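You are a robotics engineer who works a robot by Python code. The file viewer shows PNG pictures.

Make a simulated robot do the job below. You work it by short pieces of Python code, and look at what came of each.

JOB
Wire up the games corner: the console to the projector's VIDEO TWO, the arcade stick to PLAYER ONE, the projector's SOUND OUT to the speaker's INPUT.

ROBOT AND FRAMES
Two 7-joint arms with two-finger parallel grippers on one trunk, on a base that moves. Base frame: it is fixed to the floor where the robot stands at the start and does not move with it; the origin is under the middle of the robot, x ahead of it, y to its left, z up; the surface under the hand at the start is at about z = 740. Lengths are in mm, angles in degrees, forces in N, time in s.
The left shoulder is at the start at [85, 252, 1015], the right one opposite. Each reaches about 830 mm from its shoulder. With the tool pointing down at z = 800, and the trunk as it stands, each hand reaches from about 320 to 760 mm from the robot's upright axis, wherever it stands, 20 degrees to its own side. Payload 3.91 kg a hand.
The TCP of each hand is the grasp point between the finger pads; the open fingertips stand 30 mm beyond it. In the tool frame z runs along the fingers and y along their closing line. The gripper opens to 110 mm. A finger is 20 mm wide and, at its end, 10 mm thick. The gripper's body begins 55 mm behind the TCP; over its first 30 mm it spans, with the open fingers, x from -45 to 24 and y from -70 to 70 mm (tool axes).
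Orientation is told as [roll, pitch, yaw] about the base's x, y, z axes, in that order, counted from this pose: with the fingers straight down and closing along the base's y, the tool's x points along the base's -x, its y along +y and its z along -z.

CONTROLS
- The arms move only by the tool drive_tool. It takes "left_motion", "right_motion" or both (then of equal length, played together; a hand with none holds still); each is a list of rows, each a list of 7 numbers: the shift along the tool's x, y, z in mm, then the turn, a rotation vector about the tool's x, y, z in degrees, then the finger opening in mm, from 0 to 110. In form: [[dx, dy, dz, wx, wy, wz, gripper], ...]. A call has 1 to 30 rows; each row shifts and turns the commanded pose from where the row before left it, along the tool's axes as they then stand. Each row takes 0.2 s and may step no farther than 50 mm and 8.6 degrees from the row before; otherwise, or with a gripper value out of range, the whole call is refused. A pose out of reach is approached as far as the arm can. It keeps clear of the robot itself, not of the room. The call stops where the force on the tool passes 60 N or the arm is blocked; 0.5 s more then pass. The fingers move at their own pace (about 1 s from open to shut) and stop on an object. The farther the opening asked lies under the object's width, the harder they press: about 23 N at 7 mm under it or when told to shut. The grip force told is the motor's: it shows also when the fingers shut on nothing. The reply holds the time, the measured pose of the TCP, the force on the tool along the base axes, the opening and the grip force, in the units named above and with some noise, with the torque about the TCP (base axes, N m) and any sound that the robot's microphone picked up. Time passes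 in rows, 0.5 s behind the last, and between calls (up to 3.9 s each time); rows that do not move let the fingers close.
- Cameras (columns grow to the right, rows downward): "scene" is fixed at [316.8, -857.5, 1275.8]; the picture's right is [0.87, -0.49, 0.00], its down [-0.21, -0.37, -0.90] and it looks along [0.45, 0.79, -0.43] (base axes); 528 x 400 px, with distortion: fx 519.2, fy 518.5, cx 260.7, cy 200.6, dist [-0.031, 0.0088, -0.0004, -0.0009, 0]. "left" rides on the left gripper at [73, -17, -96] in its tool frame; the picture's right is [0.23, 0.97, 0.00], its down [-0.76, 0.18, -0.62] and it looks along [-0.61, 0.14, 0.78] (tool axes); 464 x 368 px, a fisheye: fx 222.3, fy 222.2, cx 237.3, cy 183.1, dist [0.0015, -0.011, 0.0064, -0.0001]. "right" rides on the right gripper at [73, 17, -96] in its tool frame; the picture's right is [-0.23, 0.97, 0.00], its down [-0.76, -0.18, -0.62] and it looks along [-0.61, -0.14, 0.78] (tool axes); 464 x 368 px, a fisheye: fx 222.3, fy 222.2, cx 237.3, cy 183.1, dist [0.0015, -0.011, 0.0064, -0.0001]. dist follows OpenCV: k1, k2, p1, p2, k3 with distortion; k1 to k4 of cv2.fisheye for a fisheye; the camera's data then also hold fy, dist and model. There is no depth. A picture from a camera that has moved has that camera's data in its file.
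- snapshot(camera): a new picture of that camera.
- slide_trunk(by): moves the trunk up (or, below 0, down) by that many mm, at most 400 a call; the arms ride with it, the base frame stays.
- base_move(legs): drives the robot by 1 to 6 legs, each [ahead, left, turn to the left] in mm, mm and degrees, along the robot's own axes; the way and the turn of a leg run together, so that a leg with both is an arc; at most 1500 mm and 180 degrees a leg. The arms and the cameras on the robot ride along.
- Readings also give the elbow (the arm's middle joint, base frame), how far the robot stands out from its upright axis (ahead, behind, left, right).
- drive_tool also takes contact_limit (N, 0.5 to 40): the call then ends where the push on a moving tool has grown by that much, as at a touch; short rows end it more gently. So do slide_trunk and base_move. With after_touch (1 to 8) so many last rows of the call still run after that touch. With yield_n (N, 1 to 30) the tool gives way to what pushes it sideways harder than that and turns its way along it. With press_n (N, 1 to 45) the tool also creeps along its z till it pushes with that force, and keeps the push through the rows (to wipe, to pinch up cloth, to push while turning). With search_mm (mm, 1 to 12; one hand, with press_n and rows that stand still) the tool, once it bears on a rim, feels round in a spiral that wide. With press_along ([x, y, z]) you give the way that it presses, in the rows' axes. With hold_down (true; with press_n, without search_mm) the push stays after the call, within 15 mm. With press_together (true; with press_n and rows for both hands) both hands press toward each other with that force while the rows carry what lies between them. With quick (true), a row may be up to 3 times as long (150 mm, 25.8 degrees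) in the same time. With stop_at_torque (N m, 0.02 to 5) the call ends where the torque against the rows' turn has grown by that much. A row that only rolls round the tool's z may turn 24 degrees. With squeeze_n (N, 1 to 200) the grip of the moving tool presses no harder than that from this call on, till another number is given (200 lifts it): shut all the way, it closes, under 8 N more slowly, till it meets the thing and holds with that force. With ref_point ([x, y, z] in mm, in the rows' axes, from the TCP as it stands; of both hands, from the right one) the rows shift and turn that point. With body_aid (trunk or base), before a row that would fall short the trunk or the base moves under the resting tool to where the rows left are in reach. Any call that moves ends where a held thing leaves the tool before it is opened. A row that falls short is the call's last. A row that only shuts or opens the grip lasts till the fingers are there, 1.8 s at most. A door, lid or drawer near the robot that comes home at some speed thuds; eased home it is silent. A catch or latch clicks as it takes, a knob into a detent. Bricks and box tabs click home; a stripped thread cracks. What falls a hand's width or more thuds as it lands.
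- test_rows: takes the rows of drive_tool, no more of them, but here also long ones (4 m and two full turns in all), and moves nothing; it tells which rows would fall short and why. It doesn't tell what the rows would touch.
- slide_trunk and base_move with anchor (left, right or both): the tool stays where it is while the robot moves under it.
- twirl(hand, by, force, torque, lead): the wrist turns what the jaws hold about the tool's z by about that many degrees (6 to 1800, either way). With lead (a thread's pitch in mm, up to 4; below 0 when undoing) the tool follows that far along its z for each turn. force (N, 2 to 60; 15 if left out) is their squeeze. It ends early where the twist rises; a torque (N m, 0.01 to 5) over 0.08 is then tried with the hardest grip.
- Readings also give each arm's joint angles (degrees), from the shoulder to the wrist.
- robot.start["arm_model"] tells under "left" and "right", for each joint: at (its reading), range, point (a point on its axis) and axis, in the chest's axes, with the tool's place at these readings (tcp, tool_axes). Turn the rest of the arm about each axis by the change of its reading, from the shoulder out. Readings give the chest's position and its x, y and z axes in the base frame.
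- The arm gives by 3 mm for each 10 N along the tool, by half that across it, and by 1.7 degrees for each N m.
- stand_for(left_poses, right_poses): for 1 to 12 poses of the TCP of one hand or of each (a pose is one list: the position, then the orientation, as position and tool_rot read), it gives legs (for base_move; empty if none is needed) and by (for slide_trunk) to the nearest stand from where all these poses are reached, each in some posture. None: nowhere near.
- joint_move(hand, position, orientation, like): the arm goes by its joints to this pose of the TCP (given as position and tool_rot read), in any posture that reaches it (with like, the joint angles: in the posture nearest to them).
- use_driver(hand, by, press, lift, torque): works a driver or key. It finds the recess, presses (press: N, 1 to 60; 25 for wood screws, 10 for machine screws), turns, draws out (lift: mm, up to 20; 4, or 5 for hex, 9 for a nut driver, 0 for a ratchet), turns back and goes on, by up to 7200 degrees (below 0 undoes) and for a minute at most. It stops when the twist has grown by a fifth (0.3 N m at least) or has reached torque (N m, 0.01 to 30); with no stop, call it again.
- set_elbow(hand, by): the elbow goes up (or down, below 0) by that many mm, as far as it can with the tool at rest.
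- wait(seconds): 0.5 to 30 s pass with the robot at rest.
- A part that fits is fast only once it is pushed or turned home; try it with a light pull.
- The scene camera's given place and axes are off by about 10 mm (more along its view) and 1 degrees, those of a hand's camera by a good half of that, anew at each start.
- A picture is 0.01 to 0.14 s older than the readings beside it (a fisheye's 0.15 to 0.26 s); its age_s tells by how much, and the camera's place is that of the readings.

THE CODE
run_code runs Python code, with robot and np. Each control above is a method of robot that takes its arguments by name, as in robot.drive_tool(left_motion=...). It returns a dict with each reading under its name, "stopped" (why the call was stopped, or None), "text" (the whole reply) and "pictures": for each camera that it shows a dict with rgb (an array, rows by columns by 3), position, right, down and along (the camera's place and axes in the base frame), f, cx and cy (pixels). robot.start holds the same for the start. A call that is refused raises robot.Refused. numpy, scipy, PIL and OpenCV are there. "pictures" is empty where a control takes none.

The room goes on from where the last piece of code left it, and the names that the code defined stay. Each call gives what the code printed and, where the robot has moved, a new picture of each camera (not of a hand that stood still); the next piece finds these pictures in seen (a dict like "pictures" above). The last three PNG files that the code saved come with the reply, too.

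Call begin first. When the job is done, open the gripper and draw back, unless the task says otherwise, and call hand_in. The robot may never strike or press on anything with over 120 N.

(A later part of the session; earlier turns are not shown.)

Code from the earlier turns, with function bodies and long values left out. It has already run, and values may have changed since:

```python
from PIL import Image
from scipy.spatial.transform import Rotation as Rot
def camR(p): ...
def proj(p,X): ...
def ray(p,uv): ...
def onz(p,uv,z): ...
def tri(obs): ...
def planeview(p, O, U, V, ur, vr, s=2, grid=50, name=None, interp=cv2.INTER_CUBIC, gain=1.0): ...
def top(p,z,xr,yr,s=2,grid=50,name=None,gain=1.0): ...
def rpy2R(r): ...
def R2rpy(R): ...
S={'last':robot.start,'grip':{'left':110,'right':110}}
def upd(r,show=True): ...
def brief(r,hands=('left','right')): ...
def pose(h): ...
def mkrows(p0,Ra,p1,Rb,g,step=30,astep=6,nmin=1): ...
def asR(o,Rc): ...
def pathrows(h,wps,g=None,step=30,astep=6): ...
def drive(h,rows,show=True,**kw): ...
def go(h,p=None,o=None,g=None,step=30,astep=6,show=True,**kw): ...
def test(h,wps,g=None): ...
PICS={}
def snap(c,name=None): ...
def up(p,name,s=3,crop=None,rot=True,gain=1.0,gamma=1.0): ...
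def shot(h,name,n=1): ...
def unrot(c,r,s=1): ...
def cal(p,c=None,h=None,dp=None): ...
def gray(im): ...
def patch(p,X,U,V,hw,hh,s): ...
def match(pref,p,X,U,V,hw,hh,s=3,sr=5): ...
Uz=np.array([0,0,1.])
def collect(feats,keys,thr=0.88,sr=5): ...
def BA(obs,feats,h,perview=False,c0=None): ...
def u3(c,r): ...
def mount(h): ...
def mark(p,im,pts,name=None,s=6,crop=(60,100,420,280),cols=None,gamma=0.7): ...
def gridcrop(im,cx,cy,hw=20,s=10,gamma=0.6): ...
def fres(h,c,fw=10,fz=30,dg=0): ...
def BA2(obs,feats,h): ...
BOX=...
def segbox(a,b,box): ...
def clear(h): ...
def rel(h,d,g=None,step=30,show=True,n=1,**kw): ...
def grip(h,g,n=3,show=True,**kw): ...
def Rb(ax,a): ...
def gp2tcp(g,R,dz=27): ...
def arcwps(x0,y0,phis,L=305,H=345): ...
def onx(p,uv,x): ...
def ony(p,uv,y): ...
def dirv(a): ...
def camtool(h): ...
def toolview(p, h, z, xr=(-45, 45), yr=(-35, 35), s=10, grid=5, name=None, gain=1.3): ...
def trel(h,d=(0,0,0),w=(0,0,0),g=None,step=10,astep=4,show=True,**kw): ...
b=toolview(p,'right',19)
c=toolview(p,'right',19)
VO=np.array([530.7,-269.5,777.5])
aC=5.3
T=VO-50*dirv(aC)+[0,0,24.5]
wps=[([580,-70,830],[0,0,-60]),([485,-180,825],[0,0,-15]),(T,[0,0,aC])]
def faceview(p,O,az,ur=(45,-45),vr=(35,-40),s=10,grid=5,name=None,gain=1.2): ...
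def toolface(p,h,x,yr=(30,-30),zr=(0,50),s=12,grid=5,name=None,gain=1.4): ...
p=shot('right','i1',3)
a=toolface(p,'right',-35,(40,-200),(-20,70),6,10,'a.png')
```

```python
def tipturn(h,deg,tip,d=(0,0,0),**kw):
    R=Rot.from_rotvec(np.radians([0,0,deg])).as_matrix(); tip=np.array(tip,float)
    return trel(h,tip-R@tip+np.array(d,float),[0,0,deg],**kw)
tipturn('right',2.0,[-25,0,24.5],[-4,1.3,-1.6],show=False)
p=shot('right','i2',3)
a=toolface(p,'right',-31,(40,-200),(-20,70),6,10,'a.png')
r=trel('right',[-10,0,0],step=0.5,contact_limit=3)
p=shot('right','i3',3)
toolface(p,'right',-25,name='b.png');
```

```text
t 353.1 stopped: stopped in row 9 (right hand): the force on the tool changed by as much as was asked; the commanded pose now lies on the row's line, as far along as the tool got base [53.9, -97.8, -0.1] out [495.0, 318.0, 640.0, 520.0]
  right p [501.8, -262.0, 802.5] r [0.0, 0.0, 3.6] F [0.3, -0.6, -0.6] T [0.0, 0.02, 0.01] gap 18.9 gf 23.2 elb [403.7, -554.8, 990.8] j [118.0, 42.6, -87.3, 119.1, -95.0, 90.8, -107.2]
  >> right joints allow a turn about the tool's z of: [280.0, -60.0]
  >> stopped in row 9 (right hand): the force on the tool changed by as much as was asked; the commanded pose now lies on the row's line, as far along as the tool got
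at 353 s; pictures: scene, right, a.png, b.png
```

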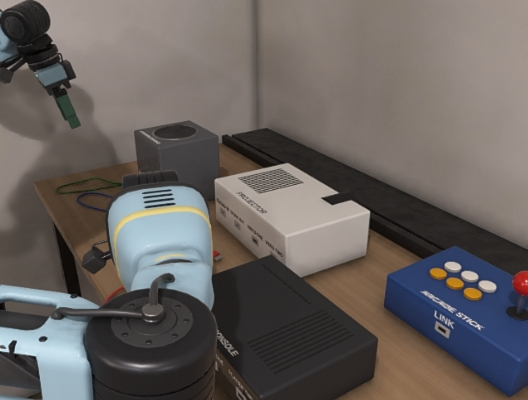

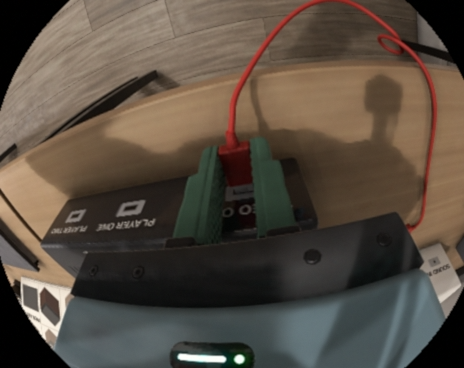

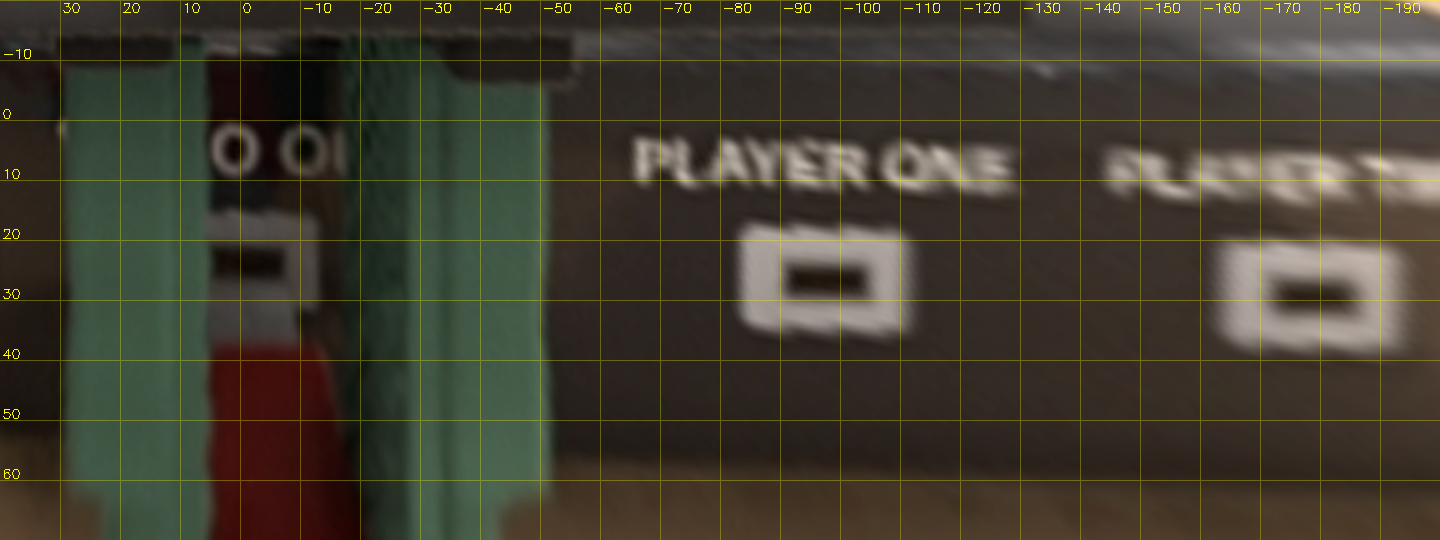

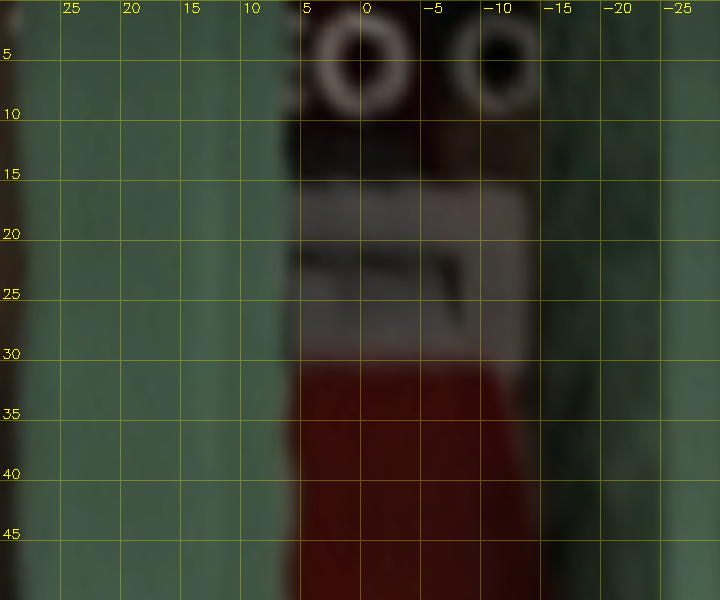

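```python
r=robot.wait(seconds=1); upd(r)
p=shot('right','i4',4)
a=toolface(p,'right',-25.5,(40,-200),(-20,70),6,10,'a.png')
toolface(p,'right',-25.5,(15,-20),(10,40),24,2.5,name='b.png',gain=2.2);
```

```text
t 354.1 stopped: None base [53.9, -97.8, -0.1] out [495.0, 318.0, 640.0, 520.0]
  left p [500.0, 280.2, 979.5] r [0.0, -15.0, -0.1] F [0.1, -0.6, 0.8] T [0.02, 0.02, -0.01] gap 60.2 gf 0.1 elb [242.2, 471.0, 1041.2] j [129.9, 76.3, -68.4, 120.8, 94.3, -101.6, 44.5]
  right p [501.7, -262.0, 802.6] r [0.1, 0.1, 3.6] F [0.1, 0.0, -3.1] T [-0.03, 0.07, -0.01] gap 18.9 gf 22.5 elb [403.7, -554.8, 990.8] j [118.0, 42.6, -87.2, 119.0, -94.9, 90.9, -107.2]
at 354 s; pictures: scene, a.png, b.png
```

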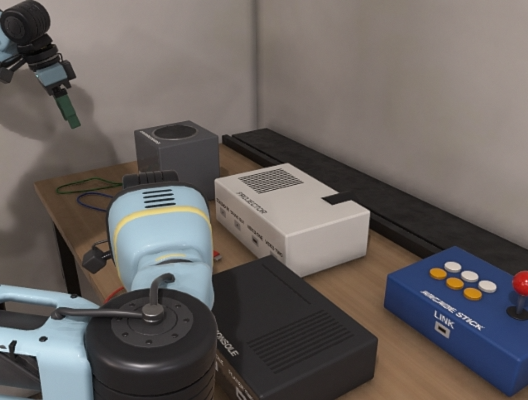

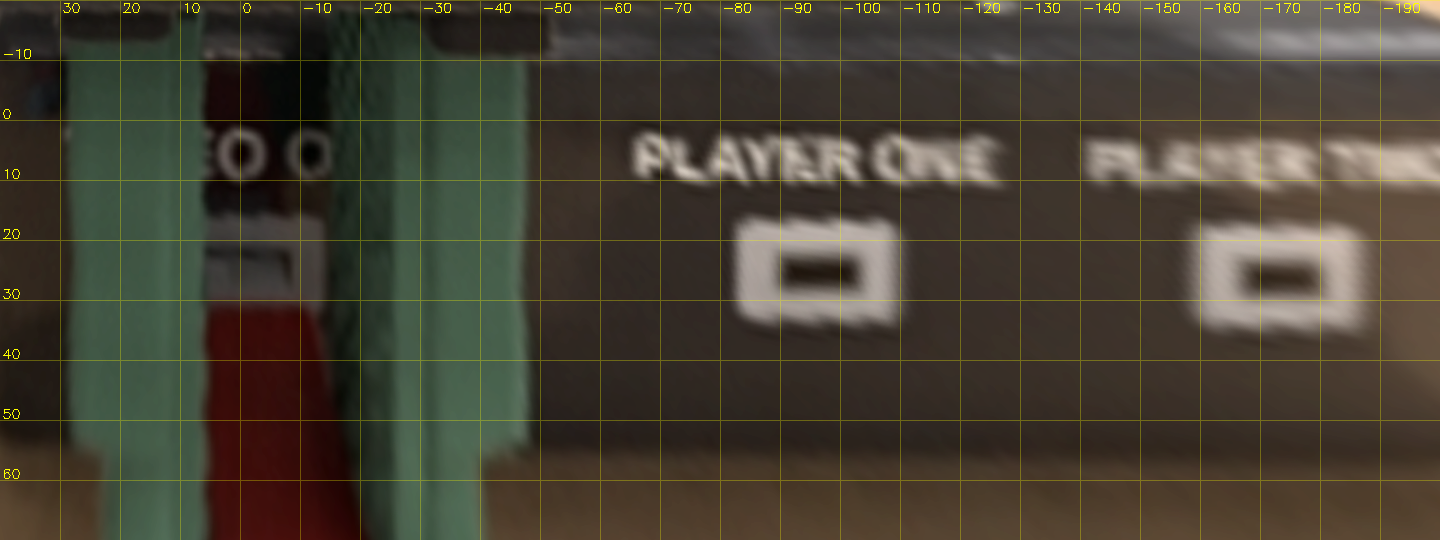

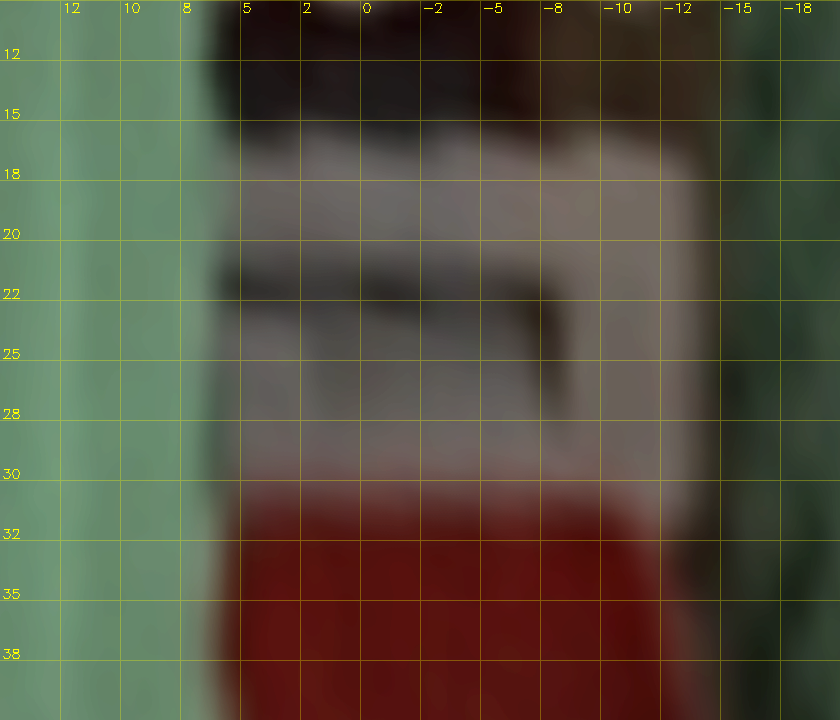

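```python
def settle(h,t=1.0):
    r=robot.wait(seconds=t); S['last']=r; brief(r,(h,)); return r
tipturn('right',0.4,[-25,0,24.5],[0,-0.6,0.6],show=False)
settle('right')
r=trel('right',[-3,0,0],step=0.4,contact_limit=5)
settle('right')
p=shot('right','i5',3)
toolface(p,'right',-24,(15,-20),(10,40),24,2.5,name='b.png',gain=2.2);
```

```text
t 355.5 stopped: None base [53.9, -97.8, -0.1] out [494.0, 318.0, 640.0, 519.0]
  right p [501.6, -261.8, 802.4] r [-0.1, -0.2, 3.2] F [-0.6, -0.2, -0.2] T [0.01, -0.03, -0.01] gap 18.9 gf 23.2 elb [403.7, -554.8, 990.8] j [118.0, 42.5, -87.3, 119.3, -95.4, 90.9, -106.4]
t 357.3 stopped: None base [53.9, -97.8, -0.1] out [496.0, 318.0, 640.0, 519.0]
  right p [503.2, -262.2, 803.4] r [-0.2, 0.1, 3.1] F [-4.3, -0.7, 0.5] T [-0.02, 0.1, 0.0] gap 18.9 gf 23.0 elb [399.4, -553.4, 991.4] j [118.0, 42.4, -87.3, 118.7, -95.2, 91.0, -106.9]
  >> right joints allow a turn about the tool's z of: [280.0, -60.0]
t 358.3 stopped: None base [53.9, -97.8, -0.1] out [496.0, 318.0, 640.0, 519.0]
  right p [503.3, -262.2, 803.4] r [-0.1, 0.1, 3.1] F [-4.0, -0.7, 0.4] T [0.01, 0.07, 0.03] gap 18.9 gf 23.5 elb [399.4, -553.4, 991.4] j [118.0, 42.4, -87.3, 118.7, -95.2, 91.0, -106.9]
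at 358 s; pictures: scene, b.png
```

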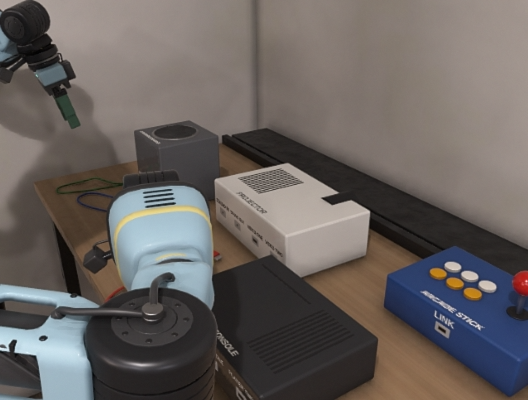

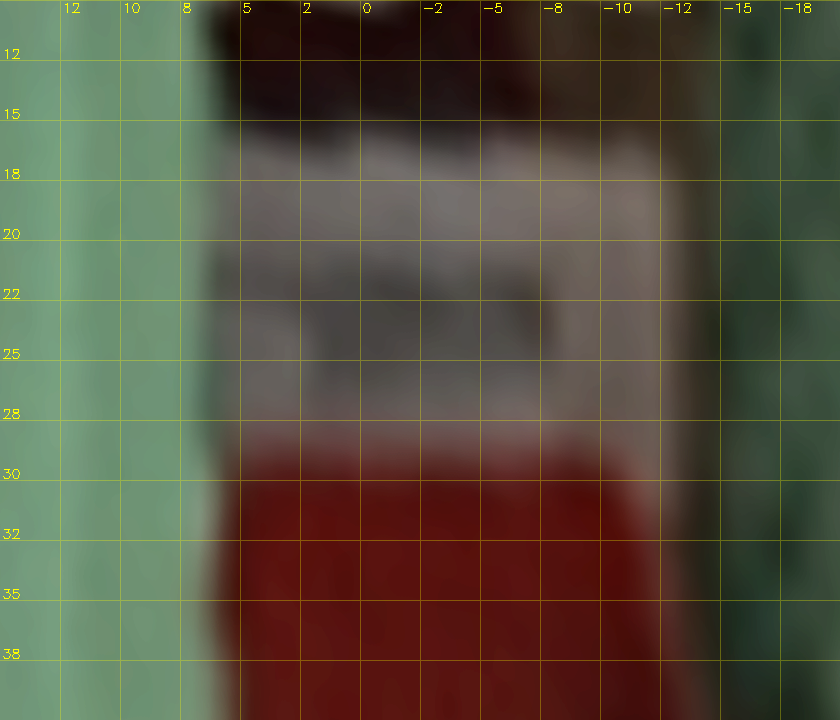

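```python
def pushsteps(h,axis_tool,n,d=1.5,fmax=14):
    a=np.array(axis_tool,float); p0,R=pose(h); A=R@a
    for i in range(n):
        r=drive(h,[list(a*d/2)+[0,0,0,S['grip'][h]]]*2+[[0,0,0,0,0,0,S['grip'][h]]]*3,show=False)
        F=np.array(r[h+'_contact_force']); p=np.array(r[h+'_position'])
        extra=[l for l in r['text'].split('\n') if l.strip() and not l.startswith(('t:','left_','right_','trunk travel','robot x','stands out','chest ','left joints','right joints'))]
        print(i,'trav %.1f'%((p-p0)@A),'Fax %.1f'%(-F@A),'F',F,'T',r[h+'_torque'],'gap',r[h+'_finger_gap'],extra)
        if -F@A>fmax or r['stopped']: break
    return r
r=pushsteps('right',[-1,0,0],8,1.5,13)
p=shot('right','i6',3)
toolface(p,'right',-17,(20,-25),(5,40),20,5,name='b.png',gain=2.2);
```

```text
0 trav 1.5 Fax 5.7 F [-5.6 -1.9  1.2] T [-0.01, 0.13, -0.04] gap 18.9 []
1 trav 1.1 Fax 7.8 F [-7.7 -2.9  0.1] T [-0.07, 0.18, -0.11] gap 18.9 []
2 trav 2.9 Fax 10.2 F [-10.   -3.1   1. ] T [-0.07, 0.2, -0.08] gap 18.9 []
3 trav 2.5 Fax 12.2 F [-12.   -4.6   1.5] T [-0.1, 0.22, -0.06] gap 18.9 []
4 trav 6.6 Fax 9.1 F [-9.  -2.3  1.2] T [-0.06, 0.21, -0.05] gap 18.9 ['heard: snap']
5 trav 7.0 Fax 9.3 F [-9.2 -2.1  1.1] T [-0.04, 0.19, -0.04] gap 18.9 []
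6 trav 7.1 Fax 13.0 F [-12.8  -4.3   1.5] T [-0.12, 0.27, -0.08] gap 18.9 []
at 366 s; pictures: scene, right, b.png
```

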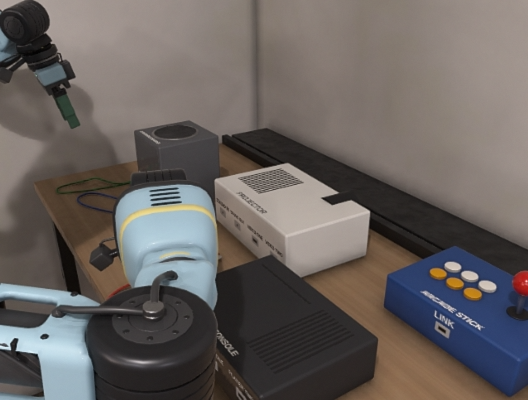

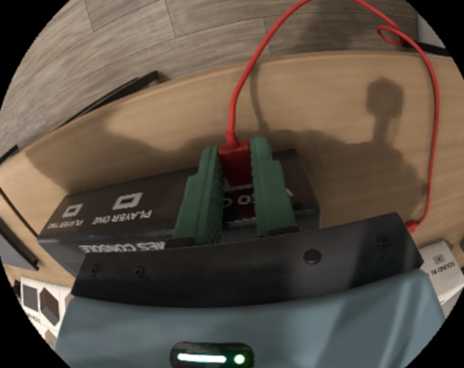

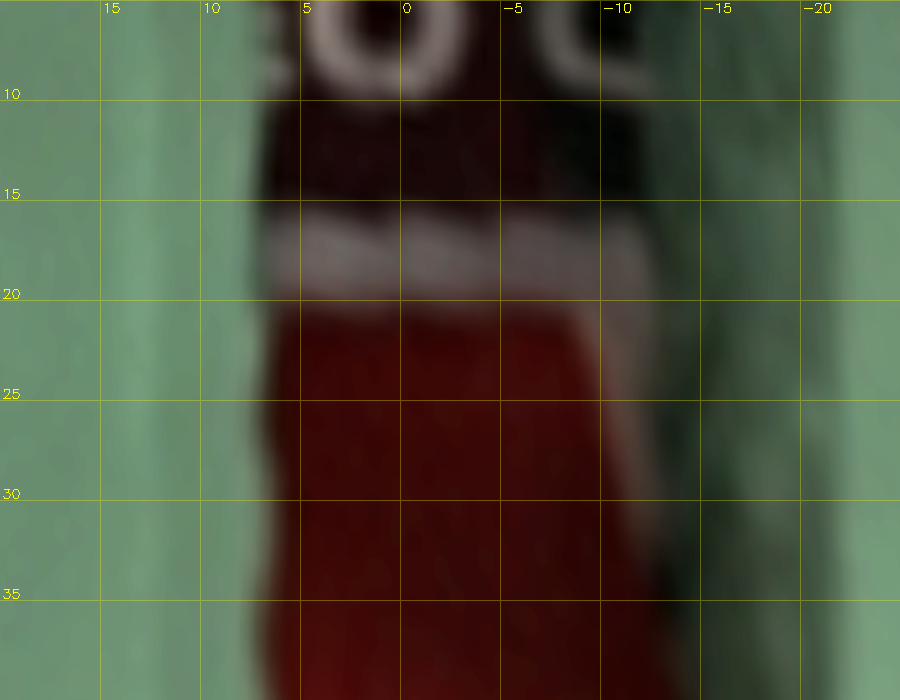

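```python
def pulltest(h,axis_tool,fpull=3,d=1.0,n=12):
    a=np.array(axis_tool,float); p0,R=pose(h); A=R@a
    for i in range(n):
        r=drive(h,[list(-a*d)+[0,0,0,S['grip'][h]]]+[[0,0,0,0,0,0,S['grip'][h]]]*4,show=False)
        F=np.array(r[h+'_contact_force']); p=np.array(r[h+'_position'])
        extra=[l for l in r['text'].split('\n') if 'heard' in l]
        print(i,'trav %.1f'%((p-p0)@A),'Fax %.1f'%(-F@A),'F',F,extra)
        if F@A>fpull or r['stopped']: break
    return r
r=pulltest('right',[-1,0,0],2.5,1.0,8)
p=shot('right','i7',3)
toolface(p,'right',-17,(20,-25),(5,40),20,5,name='b.png',gain=2.2);
```

```text
0 trav -0.0 Fax 11.6 F [-11.5  -1.7   0.1] []
1 trav -0.1 Fax 9.7 F [-9.6 -2.6  1.5] []
2 trav -0.1 Fax 6.7 F [-6.5 -3.1  0.6] []
3 trav -0.2 Fax 5.7 F [-5.6 -1.7  0.3] []
4 trav -0.2 Fax 1.0 F [-0.9 -1.8  0.1] []
5 trav -0.3 Fax 1.9 F [-1.8 -1.5  1. ] []
6 trav -0.4 Fax -2.0 F [ 2.  -1.2 -1.5] []
7 trav -0.4 Fax -3.3 F [ 3.4 -2.  -0.8] []
at 375 s; pictures: scene, b.png
```

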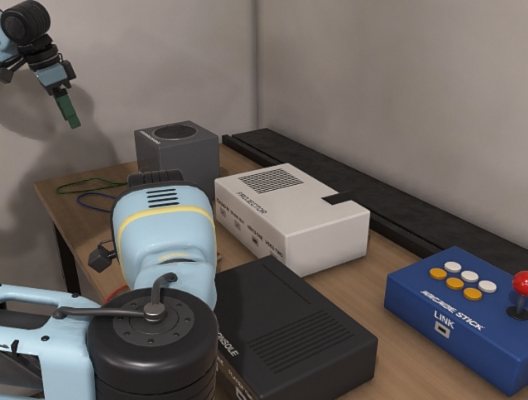

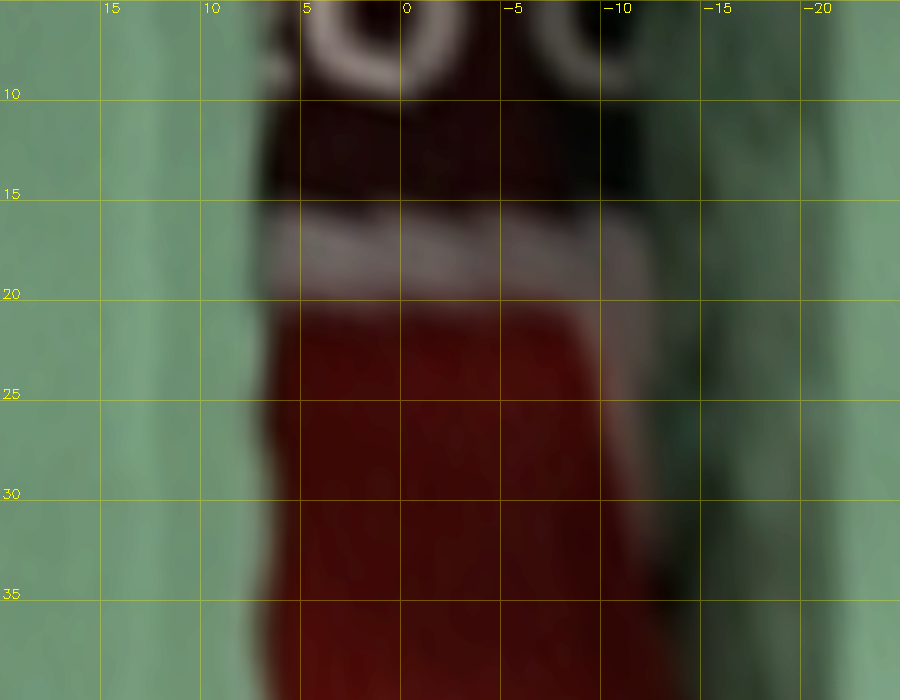

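```python
trel('right',[-5,0,0],step=1,show=False); settle('right',0.5)
trel('right',[3,0,0],step=1,show=False); settle('right',0.5)
grip('right',36,3,show=False)
trel('right',[3,0,-60],step=8,show=False)
r=go('right',[598,-275,880],[0,0,3],g=70,step=20); settle('right',0.5)
p=shot('right','v0',3); up(p,'a.png',s=3,gamma=0.8)
top(cal(p),783,(470,560),(-310,-220),10,5,'b.png',gain=1.5);
```

```text
t 376.5 stopped: None base [53.9, -97.8, -0.1] out [504.0, 319.0, 640.0, 517.0]
  right p [510.3, -262.3, 803.2] r [0.0, 0.2, 2.9] F [-6.2, -2.9, 0.3] T [-0.06, 0.09, -0.05] gap 18.9 gf 22.9 elb [405.2, -548.4, 991.2] j [117.8, 42.0, -87.0, 116.9, -94.9, 91.1, -108.2]
t 377.9 stopped: None base [53.9, -97.8, -0.1] out [503.0, 318.0, 640.0, 517.0]
  right p [510.1, -262.2, 803.0] r [-0.1, -0.1, 2.9] F [0.9, -4.2, 0.6] T [-0.06, 0.01, -0.04] gap 18.9 gf 23.6 elb [404.3, -553.9, 990.0] j [117.8, 42.1, -86.9, 117.4, -95.4, 91.0, -107.7]
t 382.4 stopped: None base [53.9, -97.8, -0.1] out [597.0, 319.0, 640.0, 495.0]
  right p [598.1, -274.4, 879.4] r [0.0, 0.0, 2.9] F [0.4, 0.5, -0.3] T [0.0, 0.01, -0.05] gap 70.0 gf 0.1 elb [423.8, -525.0, 1025.7] j [126.0, 36.4, -82.8, 96.6, -88.0, 97.8, -122.5]
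  >> right joints allow a turn about the tool's z of: [290.0, -50.0]
t 382.9 stopped: None base [53.9, -97.8, -0.1] out [596.0, 319.0, 640.0, 496.0]
  right p [597.7, -274.6, 879.4] r [0.0, 0.0, 2.9] F [-0.1, 0.1, 0.1] T [0.03, 0.04, -0.02] gap 70.0 gf 0.1 elb [425.0, -524.2, 1027.0] j [126.0, 36.5, -82.8, 96.8, -88.1, 97.8, -122.3]
at 383 s; pictures: scene, right, a.png, b.png
```

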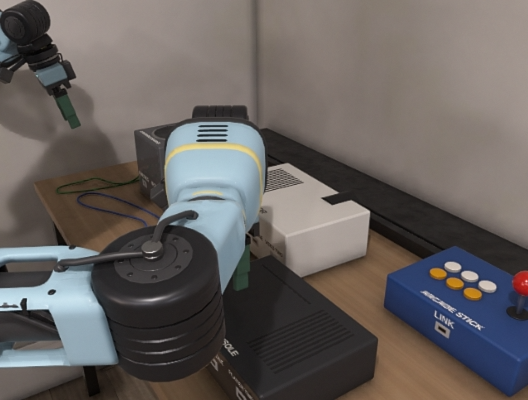

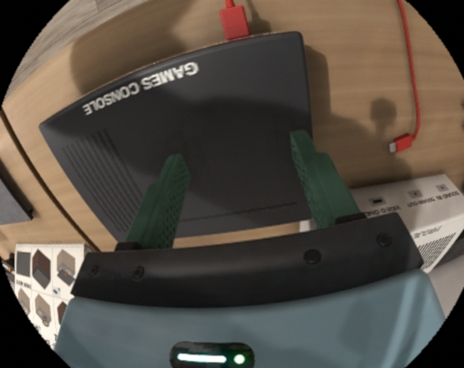

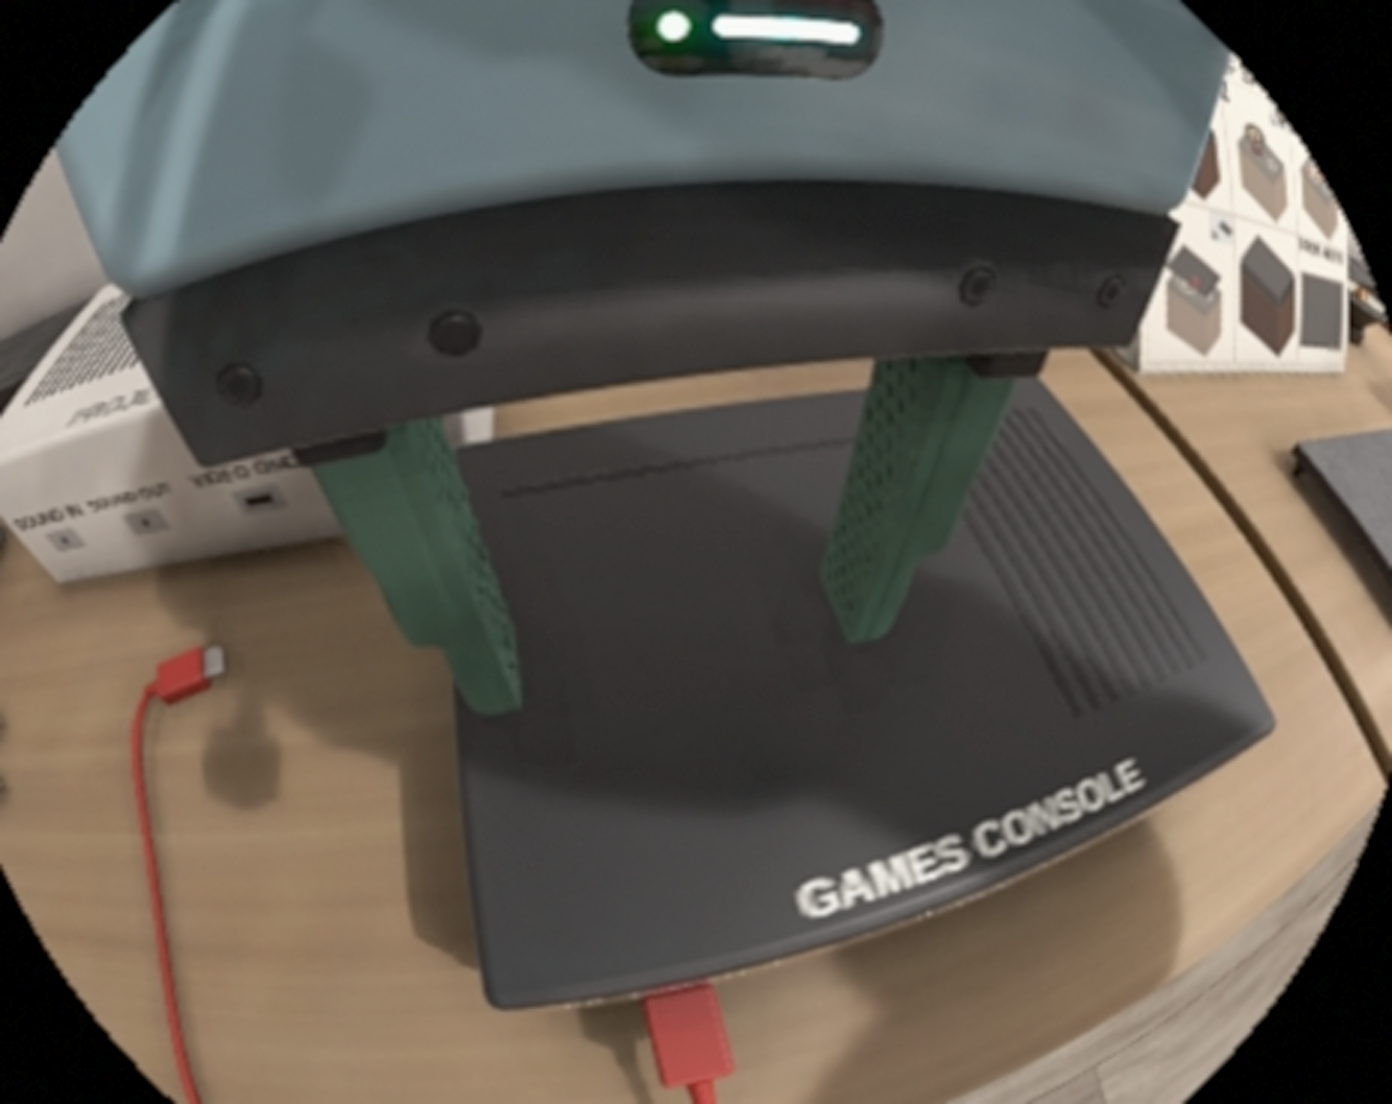

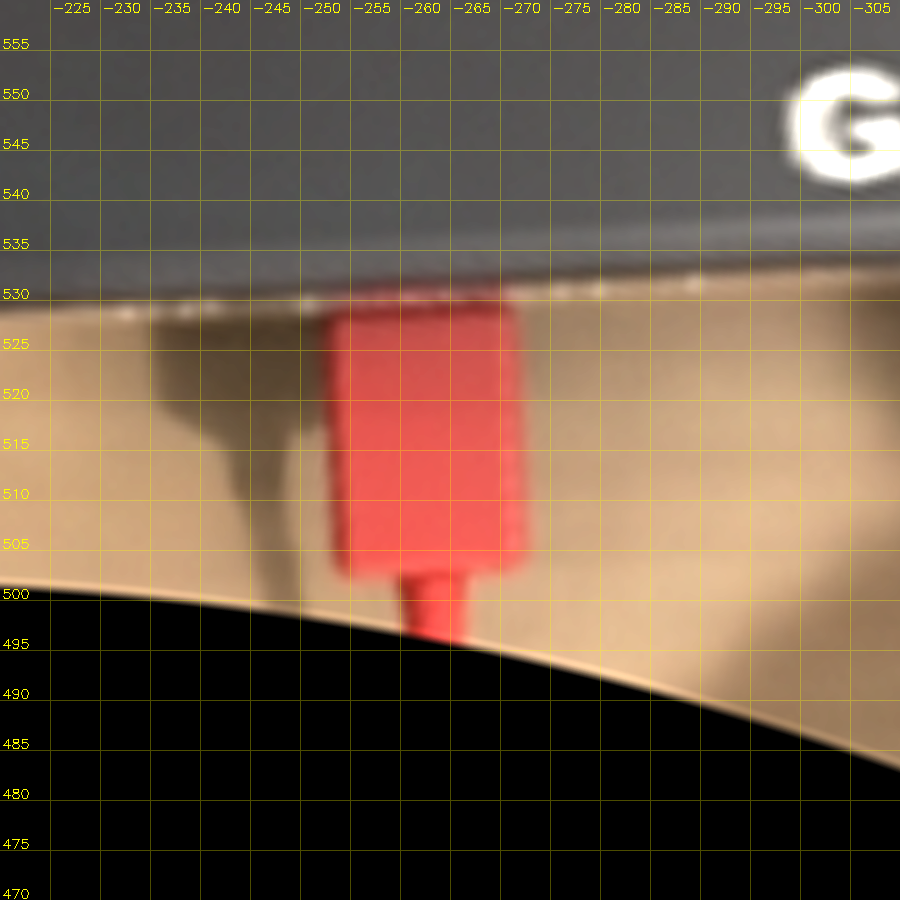

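```python
print(onz(cal(PICS['v0']),unrot(183,674,3),751),onz(cal(PICS['v0']),unrot(216,661,3),748))
r=go('right',[640,-70,850],[0,0,-45],g=50,step=20); settle('right',0.5)
p=shot('right','r13',3); up(p,'a.png',s=2,gamma=0.8)
top(cal(p),750.5,(600,720),(-120,0),8,10,'b.png',gain=1.3);
```

```text
[667.95 -61.64 751.  ] [675.28 -77.76 748.  ]
t 385.5 stopped: None base [53.9, -97.8, -0.1] out [644.0, 319.0, 640.0, 309.0]
  right p [638.8, -68.9, 849.4] r [-0.2, 0.3, -44.6] F [0.4, -0.1, 0.2] T [0.0, -0.02, 0.02] gap 50.1 gf 0.0 elb [468.6, -326.4, 1017.8] j [124.4, 0.9, -85.0, 63.0, -92.3, 94.4, -73.3]
  >> right joints allow a turn about the tool's z of: [240.0, -90.0]
t 386.0 stopped: None base [53.9, -97.8, -0.1] out [644.0, 319.0, 640.0, 309.0]
  right p [638.9, -69.2, 849.4] r [-0.1, 0.3, -44.5] F [0.1, 0.6, 0.4] T [0.01, 0.0, 0.01] gap 50.1 gf 0.1 elb [469.3, -326.9, 1018.6] j [124.4, 1.0, -85.0, 63.2, -92.4, 94.3, -73.3]
at 386 s; pictures: scene, right, a.png, b.png
```

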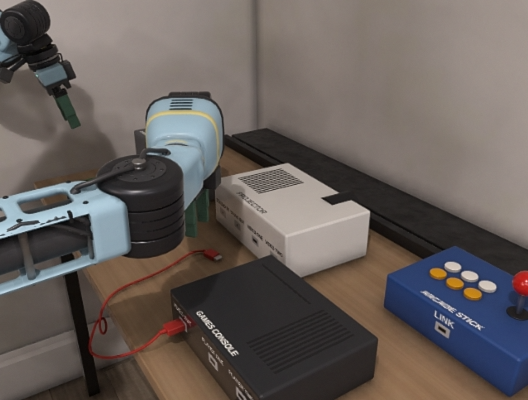

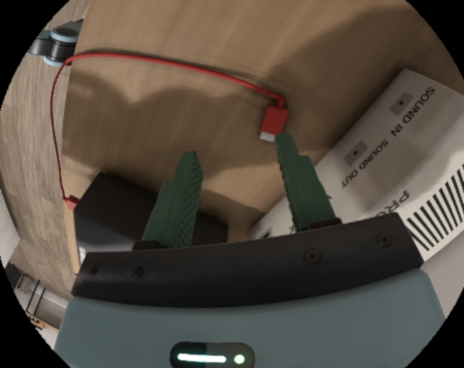

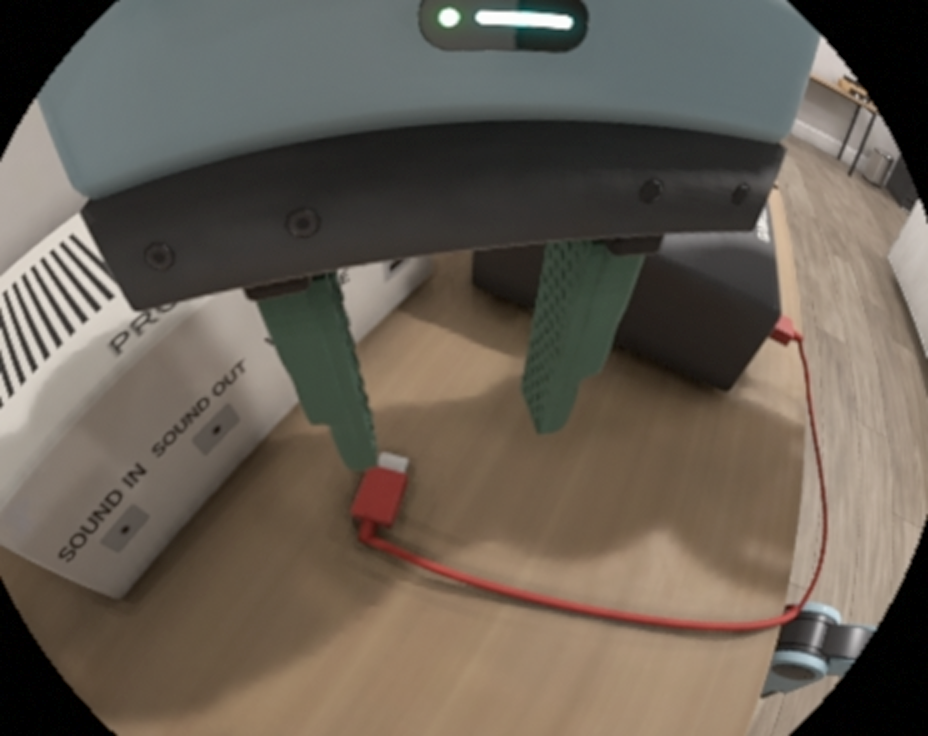

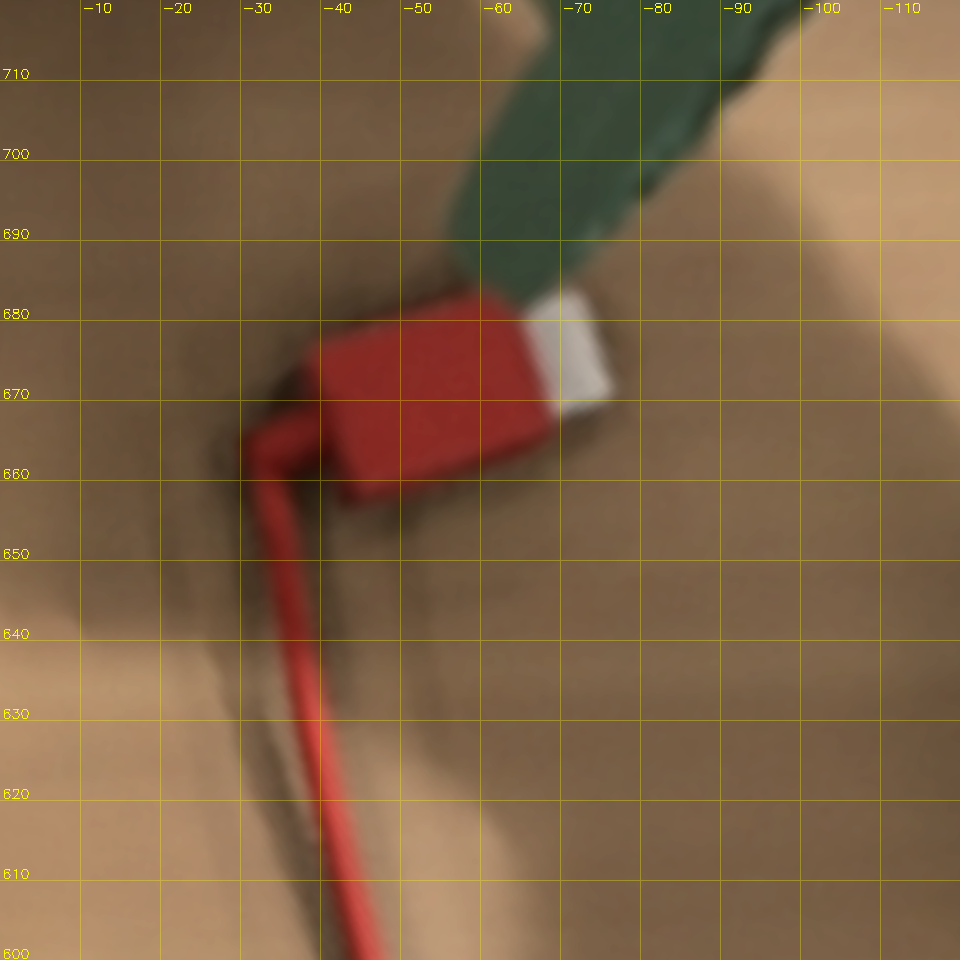

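```python
def Rpy(pitch,yaw): return Rb('z',yaw)@rpy2R([0,pitch,0])
az=-72; C=np.array([671.3,-53.5,0]); G=C-10*dirv(az)
Rg=Rpy(-28,az)
wps=[([G[0]-15,G[1]+5,850],Rg),([G[0],G[1],795],Rg)]
test('right',wps+[([G[0],G[1],771],Rg),([G[0]-20,G[1]-10,790],Rg),([620,-100,790],Rpy(-28,0))],g=30)
r=drive('right',pathrows('right',wps,g=30,step=15),contact_limit=8); settle('right',0.5); clear('right')
p=shot('right','r14',3); up(p,'a.png',s=2,gamma=0.8)
top(cal(p),750.5,(620,720),(-110,0),8,10,'b.png',gain=1.3);
```

```text
right hand would fall short: row 1, 2, 3, 4 (row 1: the arm would meet the robot's body; short by 10.0 mm and 12.0 degrees; another posture of the arm reaches the last pose; with body_aid the robot looks for a place from which the rows are in reach)
t 387.7 stopped: None base [53.9, -97.9, -0.1] out [650.0, 319.0, 640.0, 318.0]
  right p [649.1, -48.7, 851.1] r [-1.3, -19.4, -63.6] F [0.6, -0.1, -0.5] T [0.04, 0.03, -0.04] gap 30.1 gf 0.0 elb [455.7, -245.0, 1036.9] j [128.1, -13.0, -93.7, 49.1, -99.9, 101.0, -55.7]
  >> right hand out of reach, approached as far as the arm can: row 6 (row 6: the arm would meet the robot's body; short by 5.0 mm and 6.0 degrees)
  >> right joints allow a turn about the tool's z of: [230.0, -50.0]
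t 388.2 stopped: None base [53.9, -97.8, -0.1] out [650.0, 319.0, 640.0, 318.0]
  right p [649.1, -48.7, 851.0] r [-1.3, -19.4, -63.5] F [0.6, 0.1, 0.1] T [0.02, -0.01, -0.01] gap 30.1 gf 0.1 elb [455.7, -245.0, 1036.9] j [128.1, -12.9, -93.7, 49.1, -99.9, 101.0, -55.7]
 wrist [ 624.81    9.69 1030.17] elbow [ 455.7 -245.  1036.9] cam [621.37  49.89 916.91] forearm dist {'speaker': 196, 'projector': 221, 'console': 222, 'stick': 444} chest [120.2, -98.5, 1028.8]
at 388 s; pictures: scene, right, a.png, b.png
```

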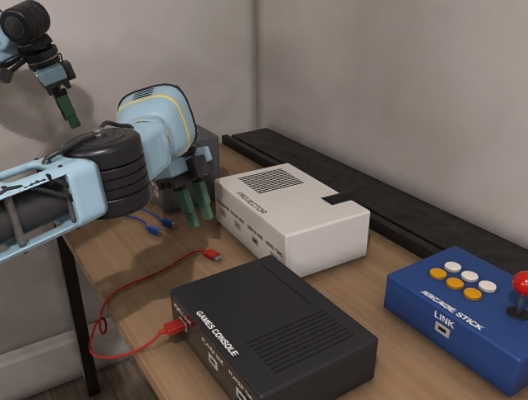

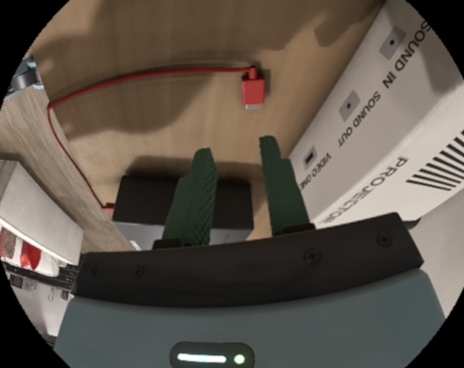

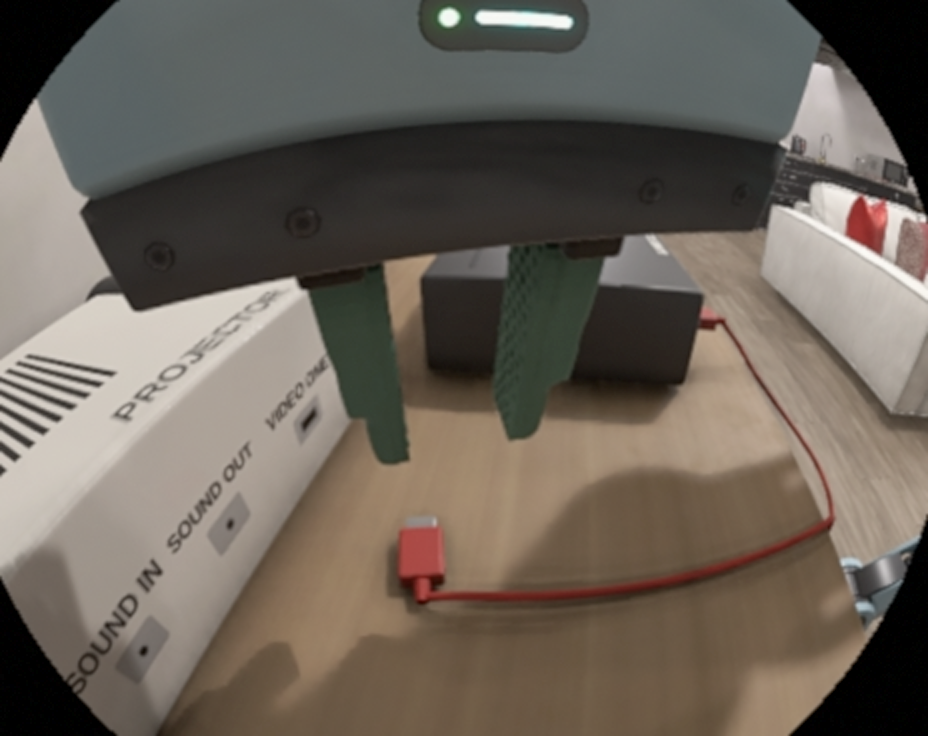

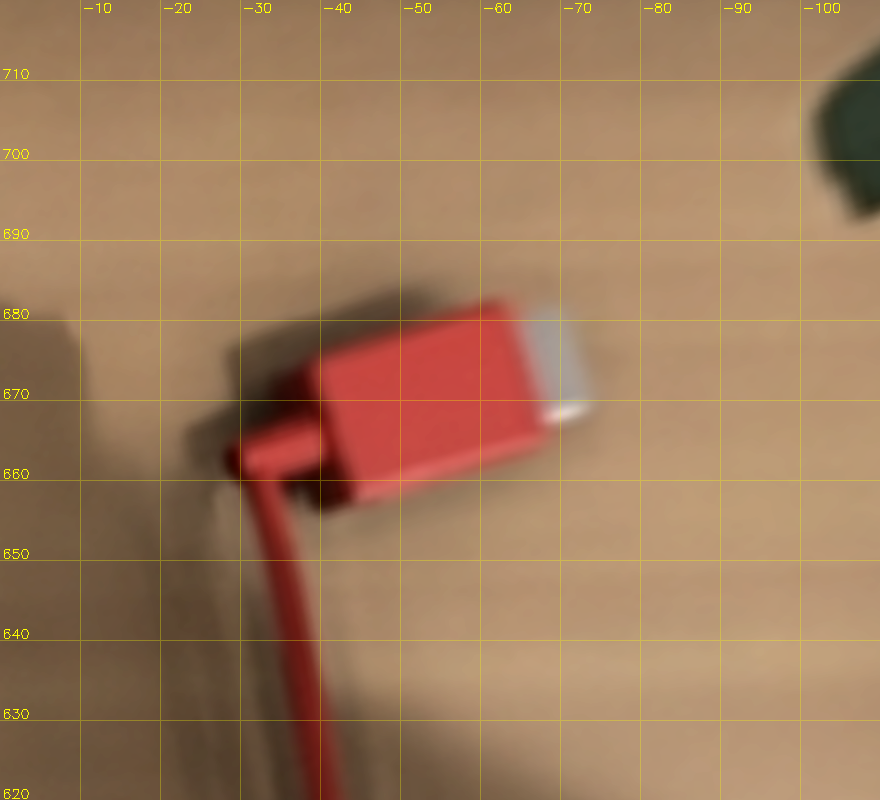

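```python
def ok(h,wps,g=None):
    rows=pathrows(h,wps,g,1000,170); r=robot.test_rows(**{h+'_motion':rows})
    good='every row is in reach' in r['text']
    if not good: print(r['text'])
    return good
def path(h,wps,g=None,step=20,astep=6,show=True,**kw):
    if not ok(h,wps,g): raise RuntimeError('not in reach')
    r=drive(h,pathrows(h,wps,g,step,astep),show,**kw)
    if r['stopped'] or 'out of reach' in r['text']: raise RuntimeError('stopped')
    return r
path('right',[([620,-130,920],[0,-10,-30]),([580,-350,930],[0,-10,0])],show=False); clear('right')
C=np.array([671,-53.5,0]); G=C-10*dirv(az)
wps=[([580,50,920],Rpy(-20,-50)),([G[0]-15,G[1]+5,850],Rg),([G[0],G[1],795],Rg)]
print(ok('left',wps+[([G[0],G[1],771],Rg),([G[0]-20,G[1]-10,790],Rg),([610,-80,780],Rpy(-28,0))],g=30))
```

```text
wrist [ 547.71 -350.12 1116.81] elbow [ 365.4 -591.1 1052.4] cam [ 492.08 -333.31 1011.57] forearm dist {'speaker': 563, 'projector': 352, 'console': 283, 'stick': 427} chest [119.0, -99.6, 1033.9]
True
at 392 s; pictures: scene, right
```

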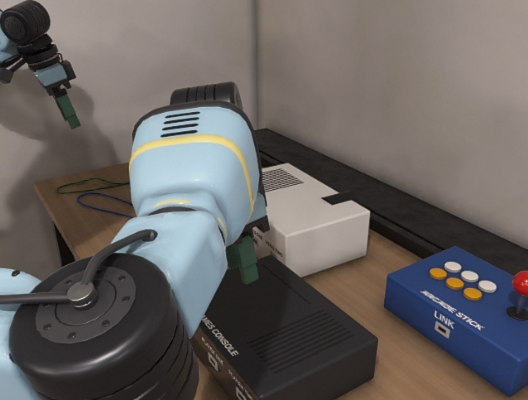

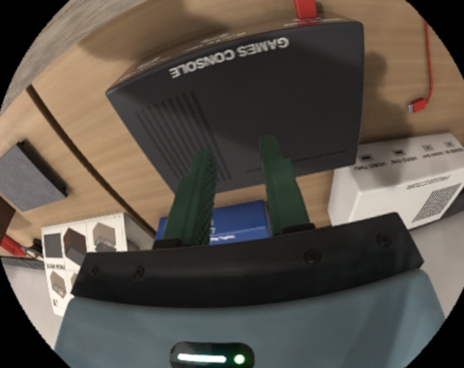

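```python
BOX['projector']=([742,-210,742],[935,80,843]); BOX['console']=([526,-486,742],[741,-205,813])
path('left',wps[:2],g=30,show=False); clear('left')
path('left',wps[2:],g=30,step=12,contact_limit=8); settle('left',0.5); clear('left')
p=shot('left','l27',3); up(p,'a.png',s=2,gamma=0.8)
top(cal(p),750.5,(620,720),(-110,0),8,10,'b.png',gain=1.3);
```

```text
wrist [ 625.43   47.3  1018.01] elbow [436.5 287.  969. ] cam [603.42  61.72 900.7 ] forearm dist {'speaker': 127, 'projector': 210, 'console': 325, 'stick': 499} chest [121.5, -99.4, 1026.1]
t 399.5 stopped: None base [53.9, -97.8, -0.1] out [667.0, 319.0, 447.0, 563.0]
  left p [667.4, -45.8, 793.7] r [-0.2, -28.2, -71.9] F [-0.6, 0.2, -0.3] T [0.04, 0.01, 0.02] gap 29.8 gf 0.1 elb [439.4, 272.4, 939.1] j [109.8, 26.1, -75.9, 83.4, 84.4, -68.7, -18.4]
  >> left joints allow a turn about the tool's z of: [150.0, -190.0]
t 400.0 stopped: None base [53.9, -97.8, -0.1] out [667.0, 319.0, 447.0, 563.0]
  left p [667.3, -45.9, 793.8] r [-0.2, -28.2, -71.9] F [-0.5, 0.8, -0.6] T [0.01, -0.03, 0.02] gap 29.8 gf 0.1 elb [439.4, 272.4, 939.1] j [109.8, 26.1, -75.9, 83.4, 84.4, -68.7, -18.3]
 wrist [640.04  39.65 961.25] elbow [439.4 272.4 939.1] cam [617.37  53.22 843.96] forearm dist {'speaker': 96, 'projector': 156, 'console': 286, 'stick': 466} chest [121.6, -99.4, 1026.0]
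at 400 s; pictures: scene, left, a.png, b.png
```

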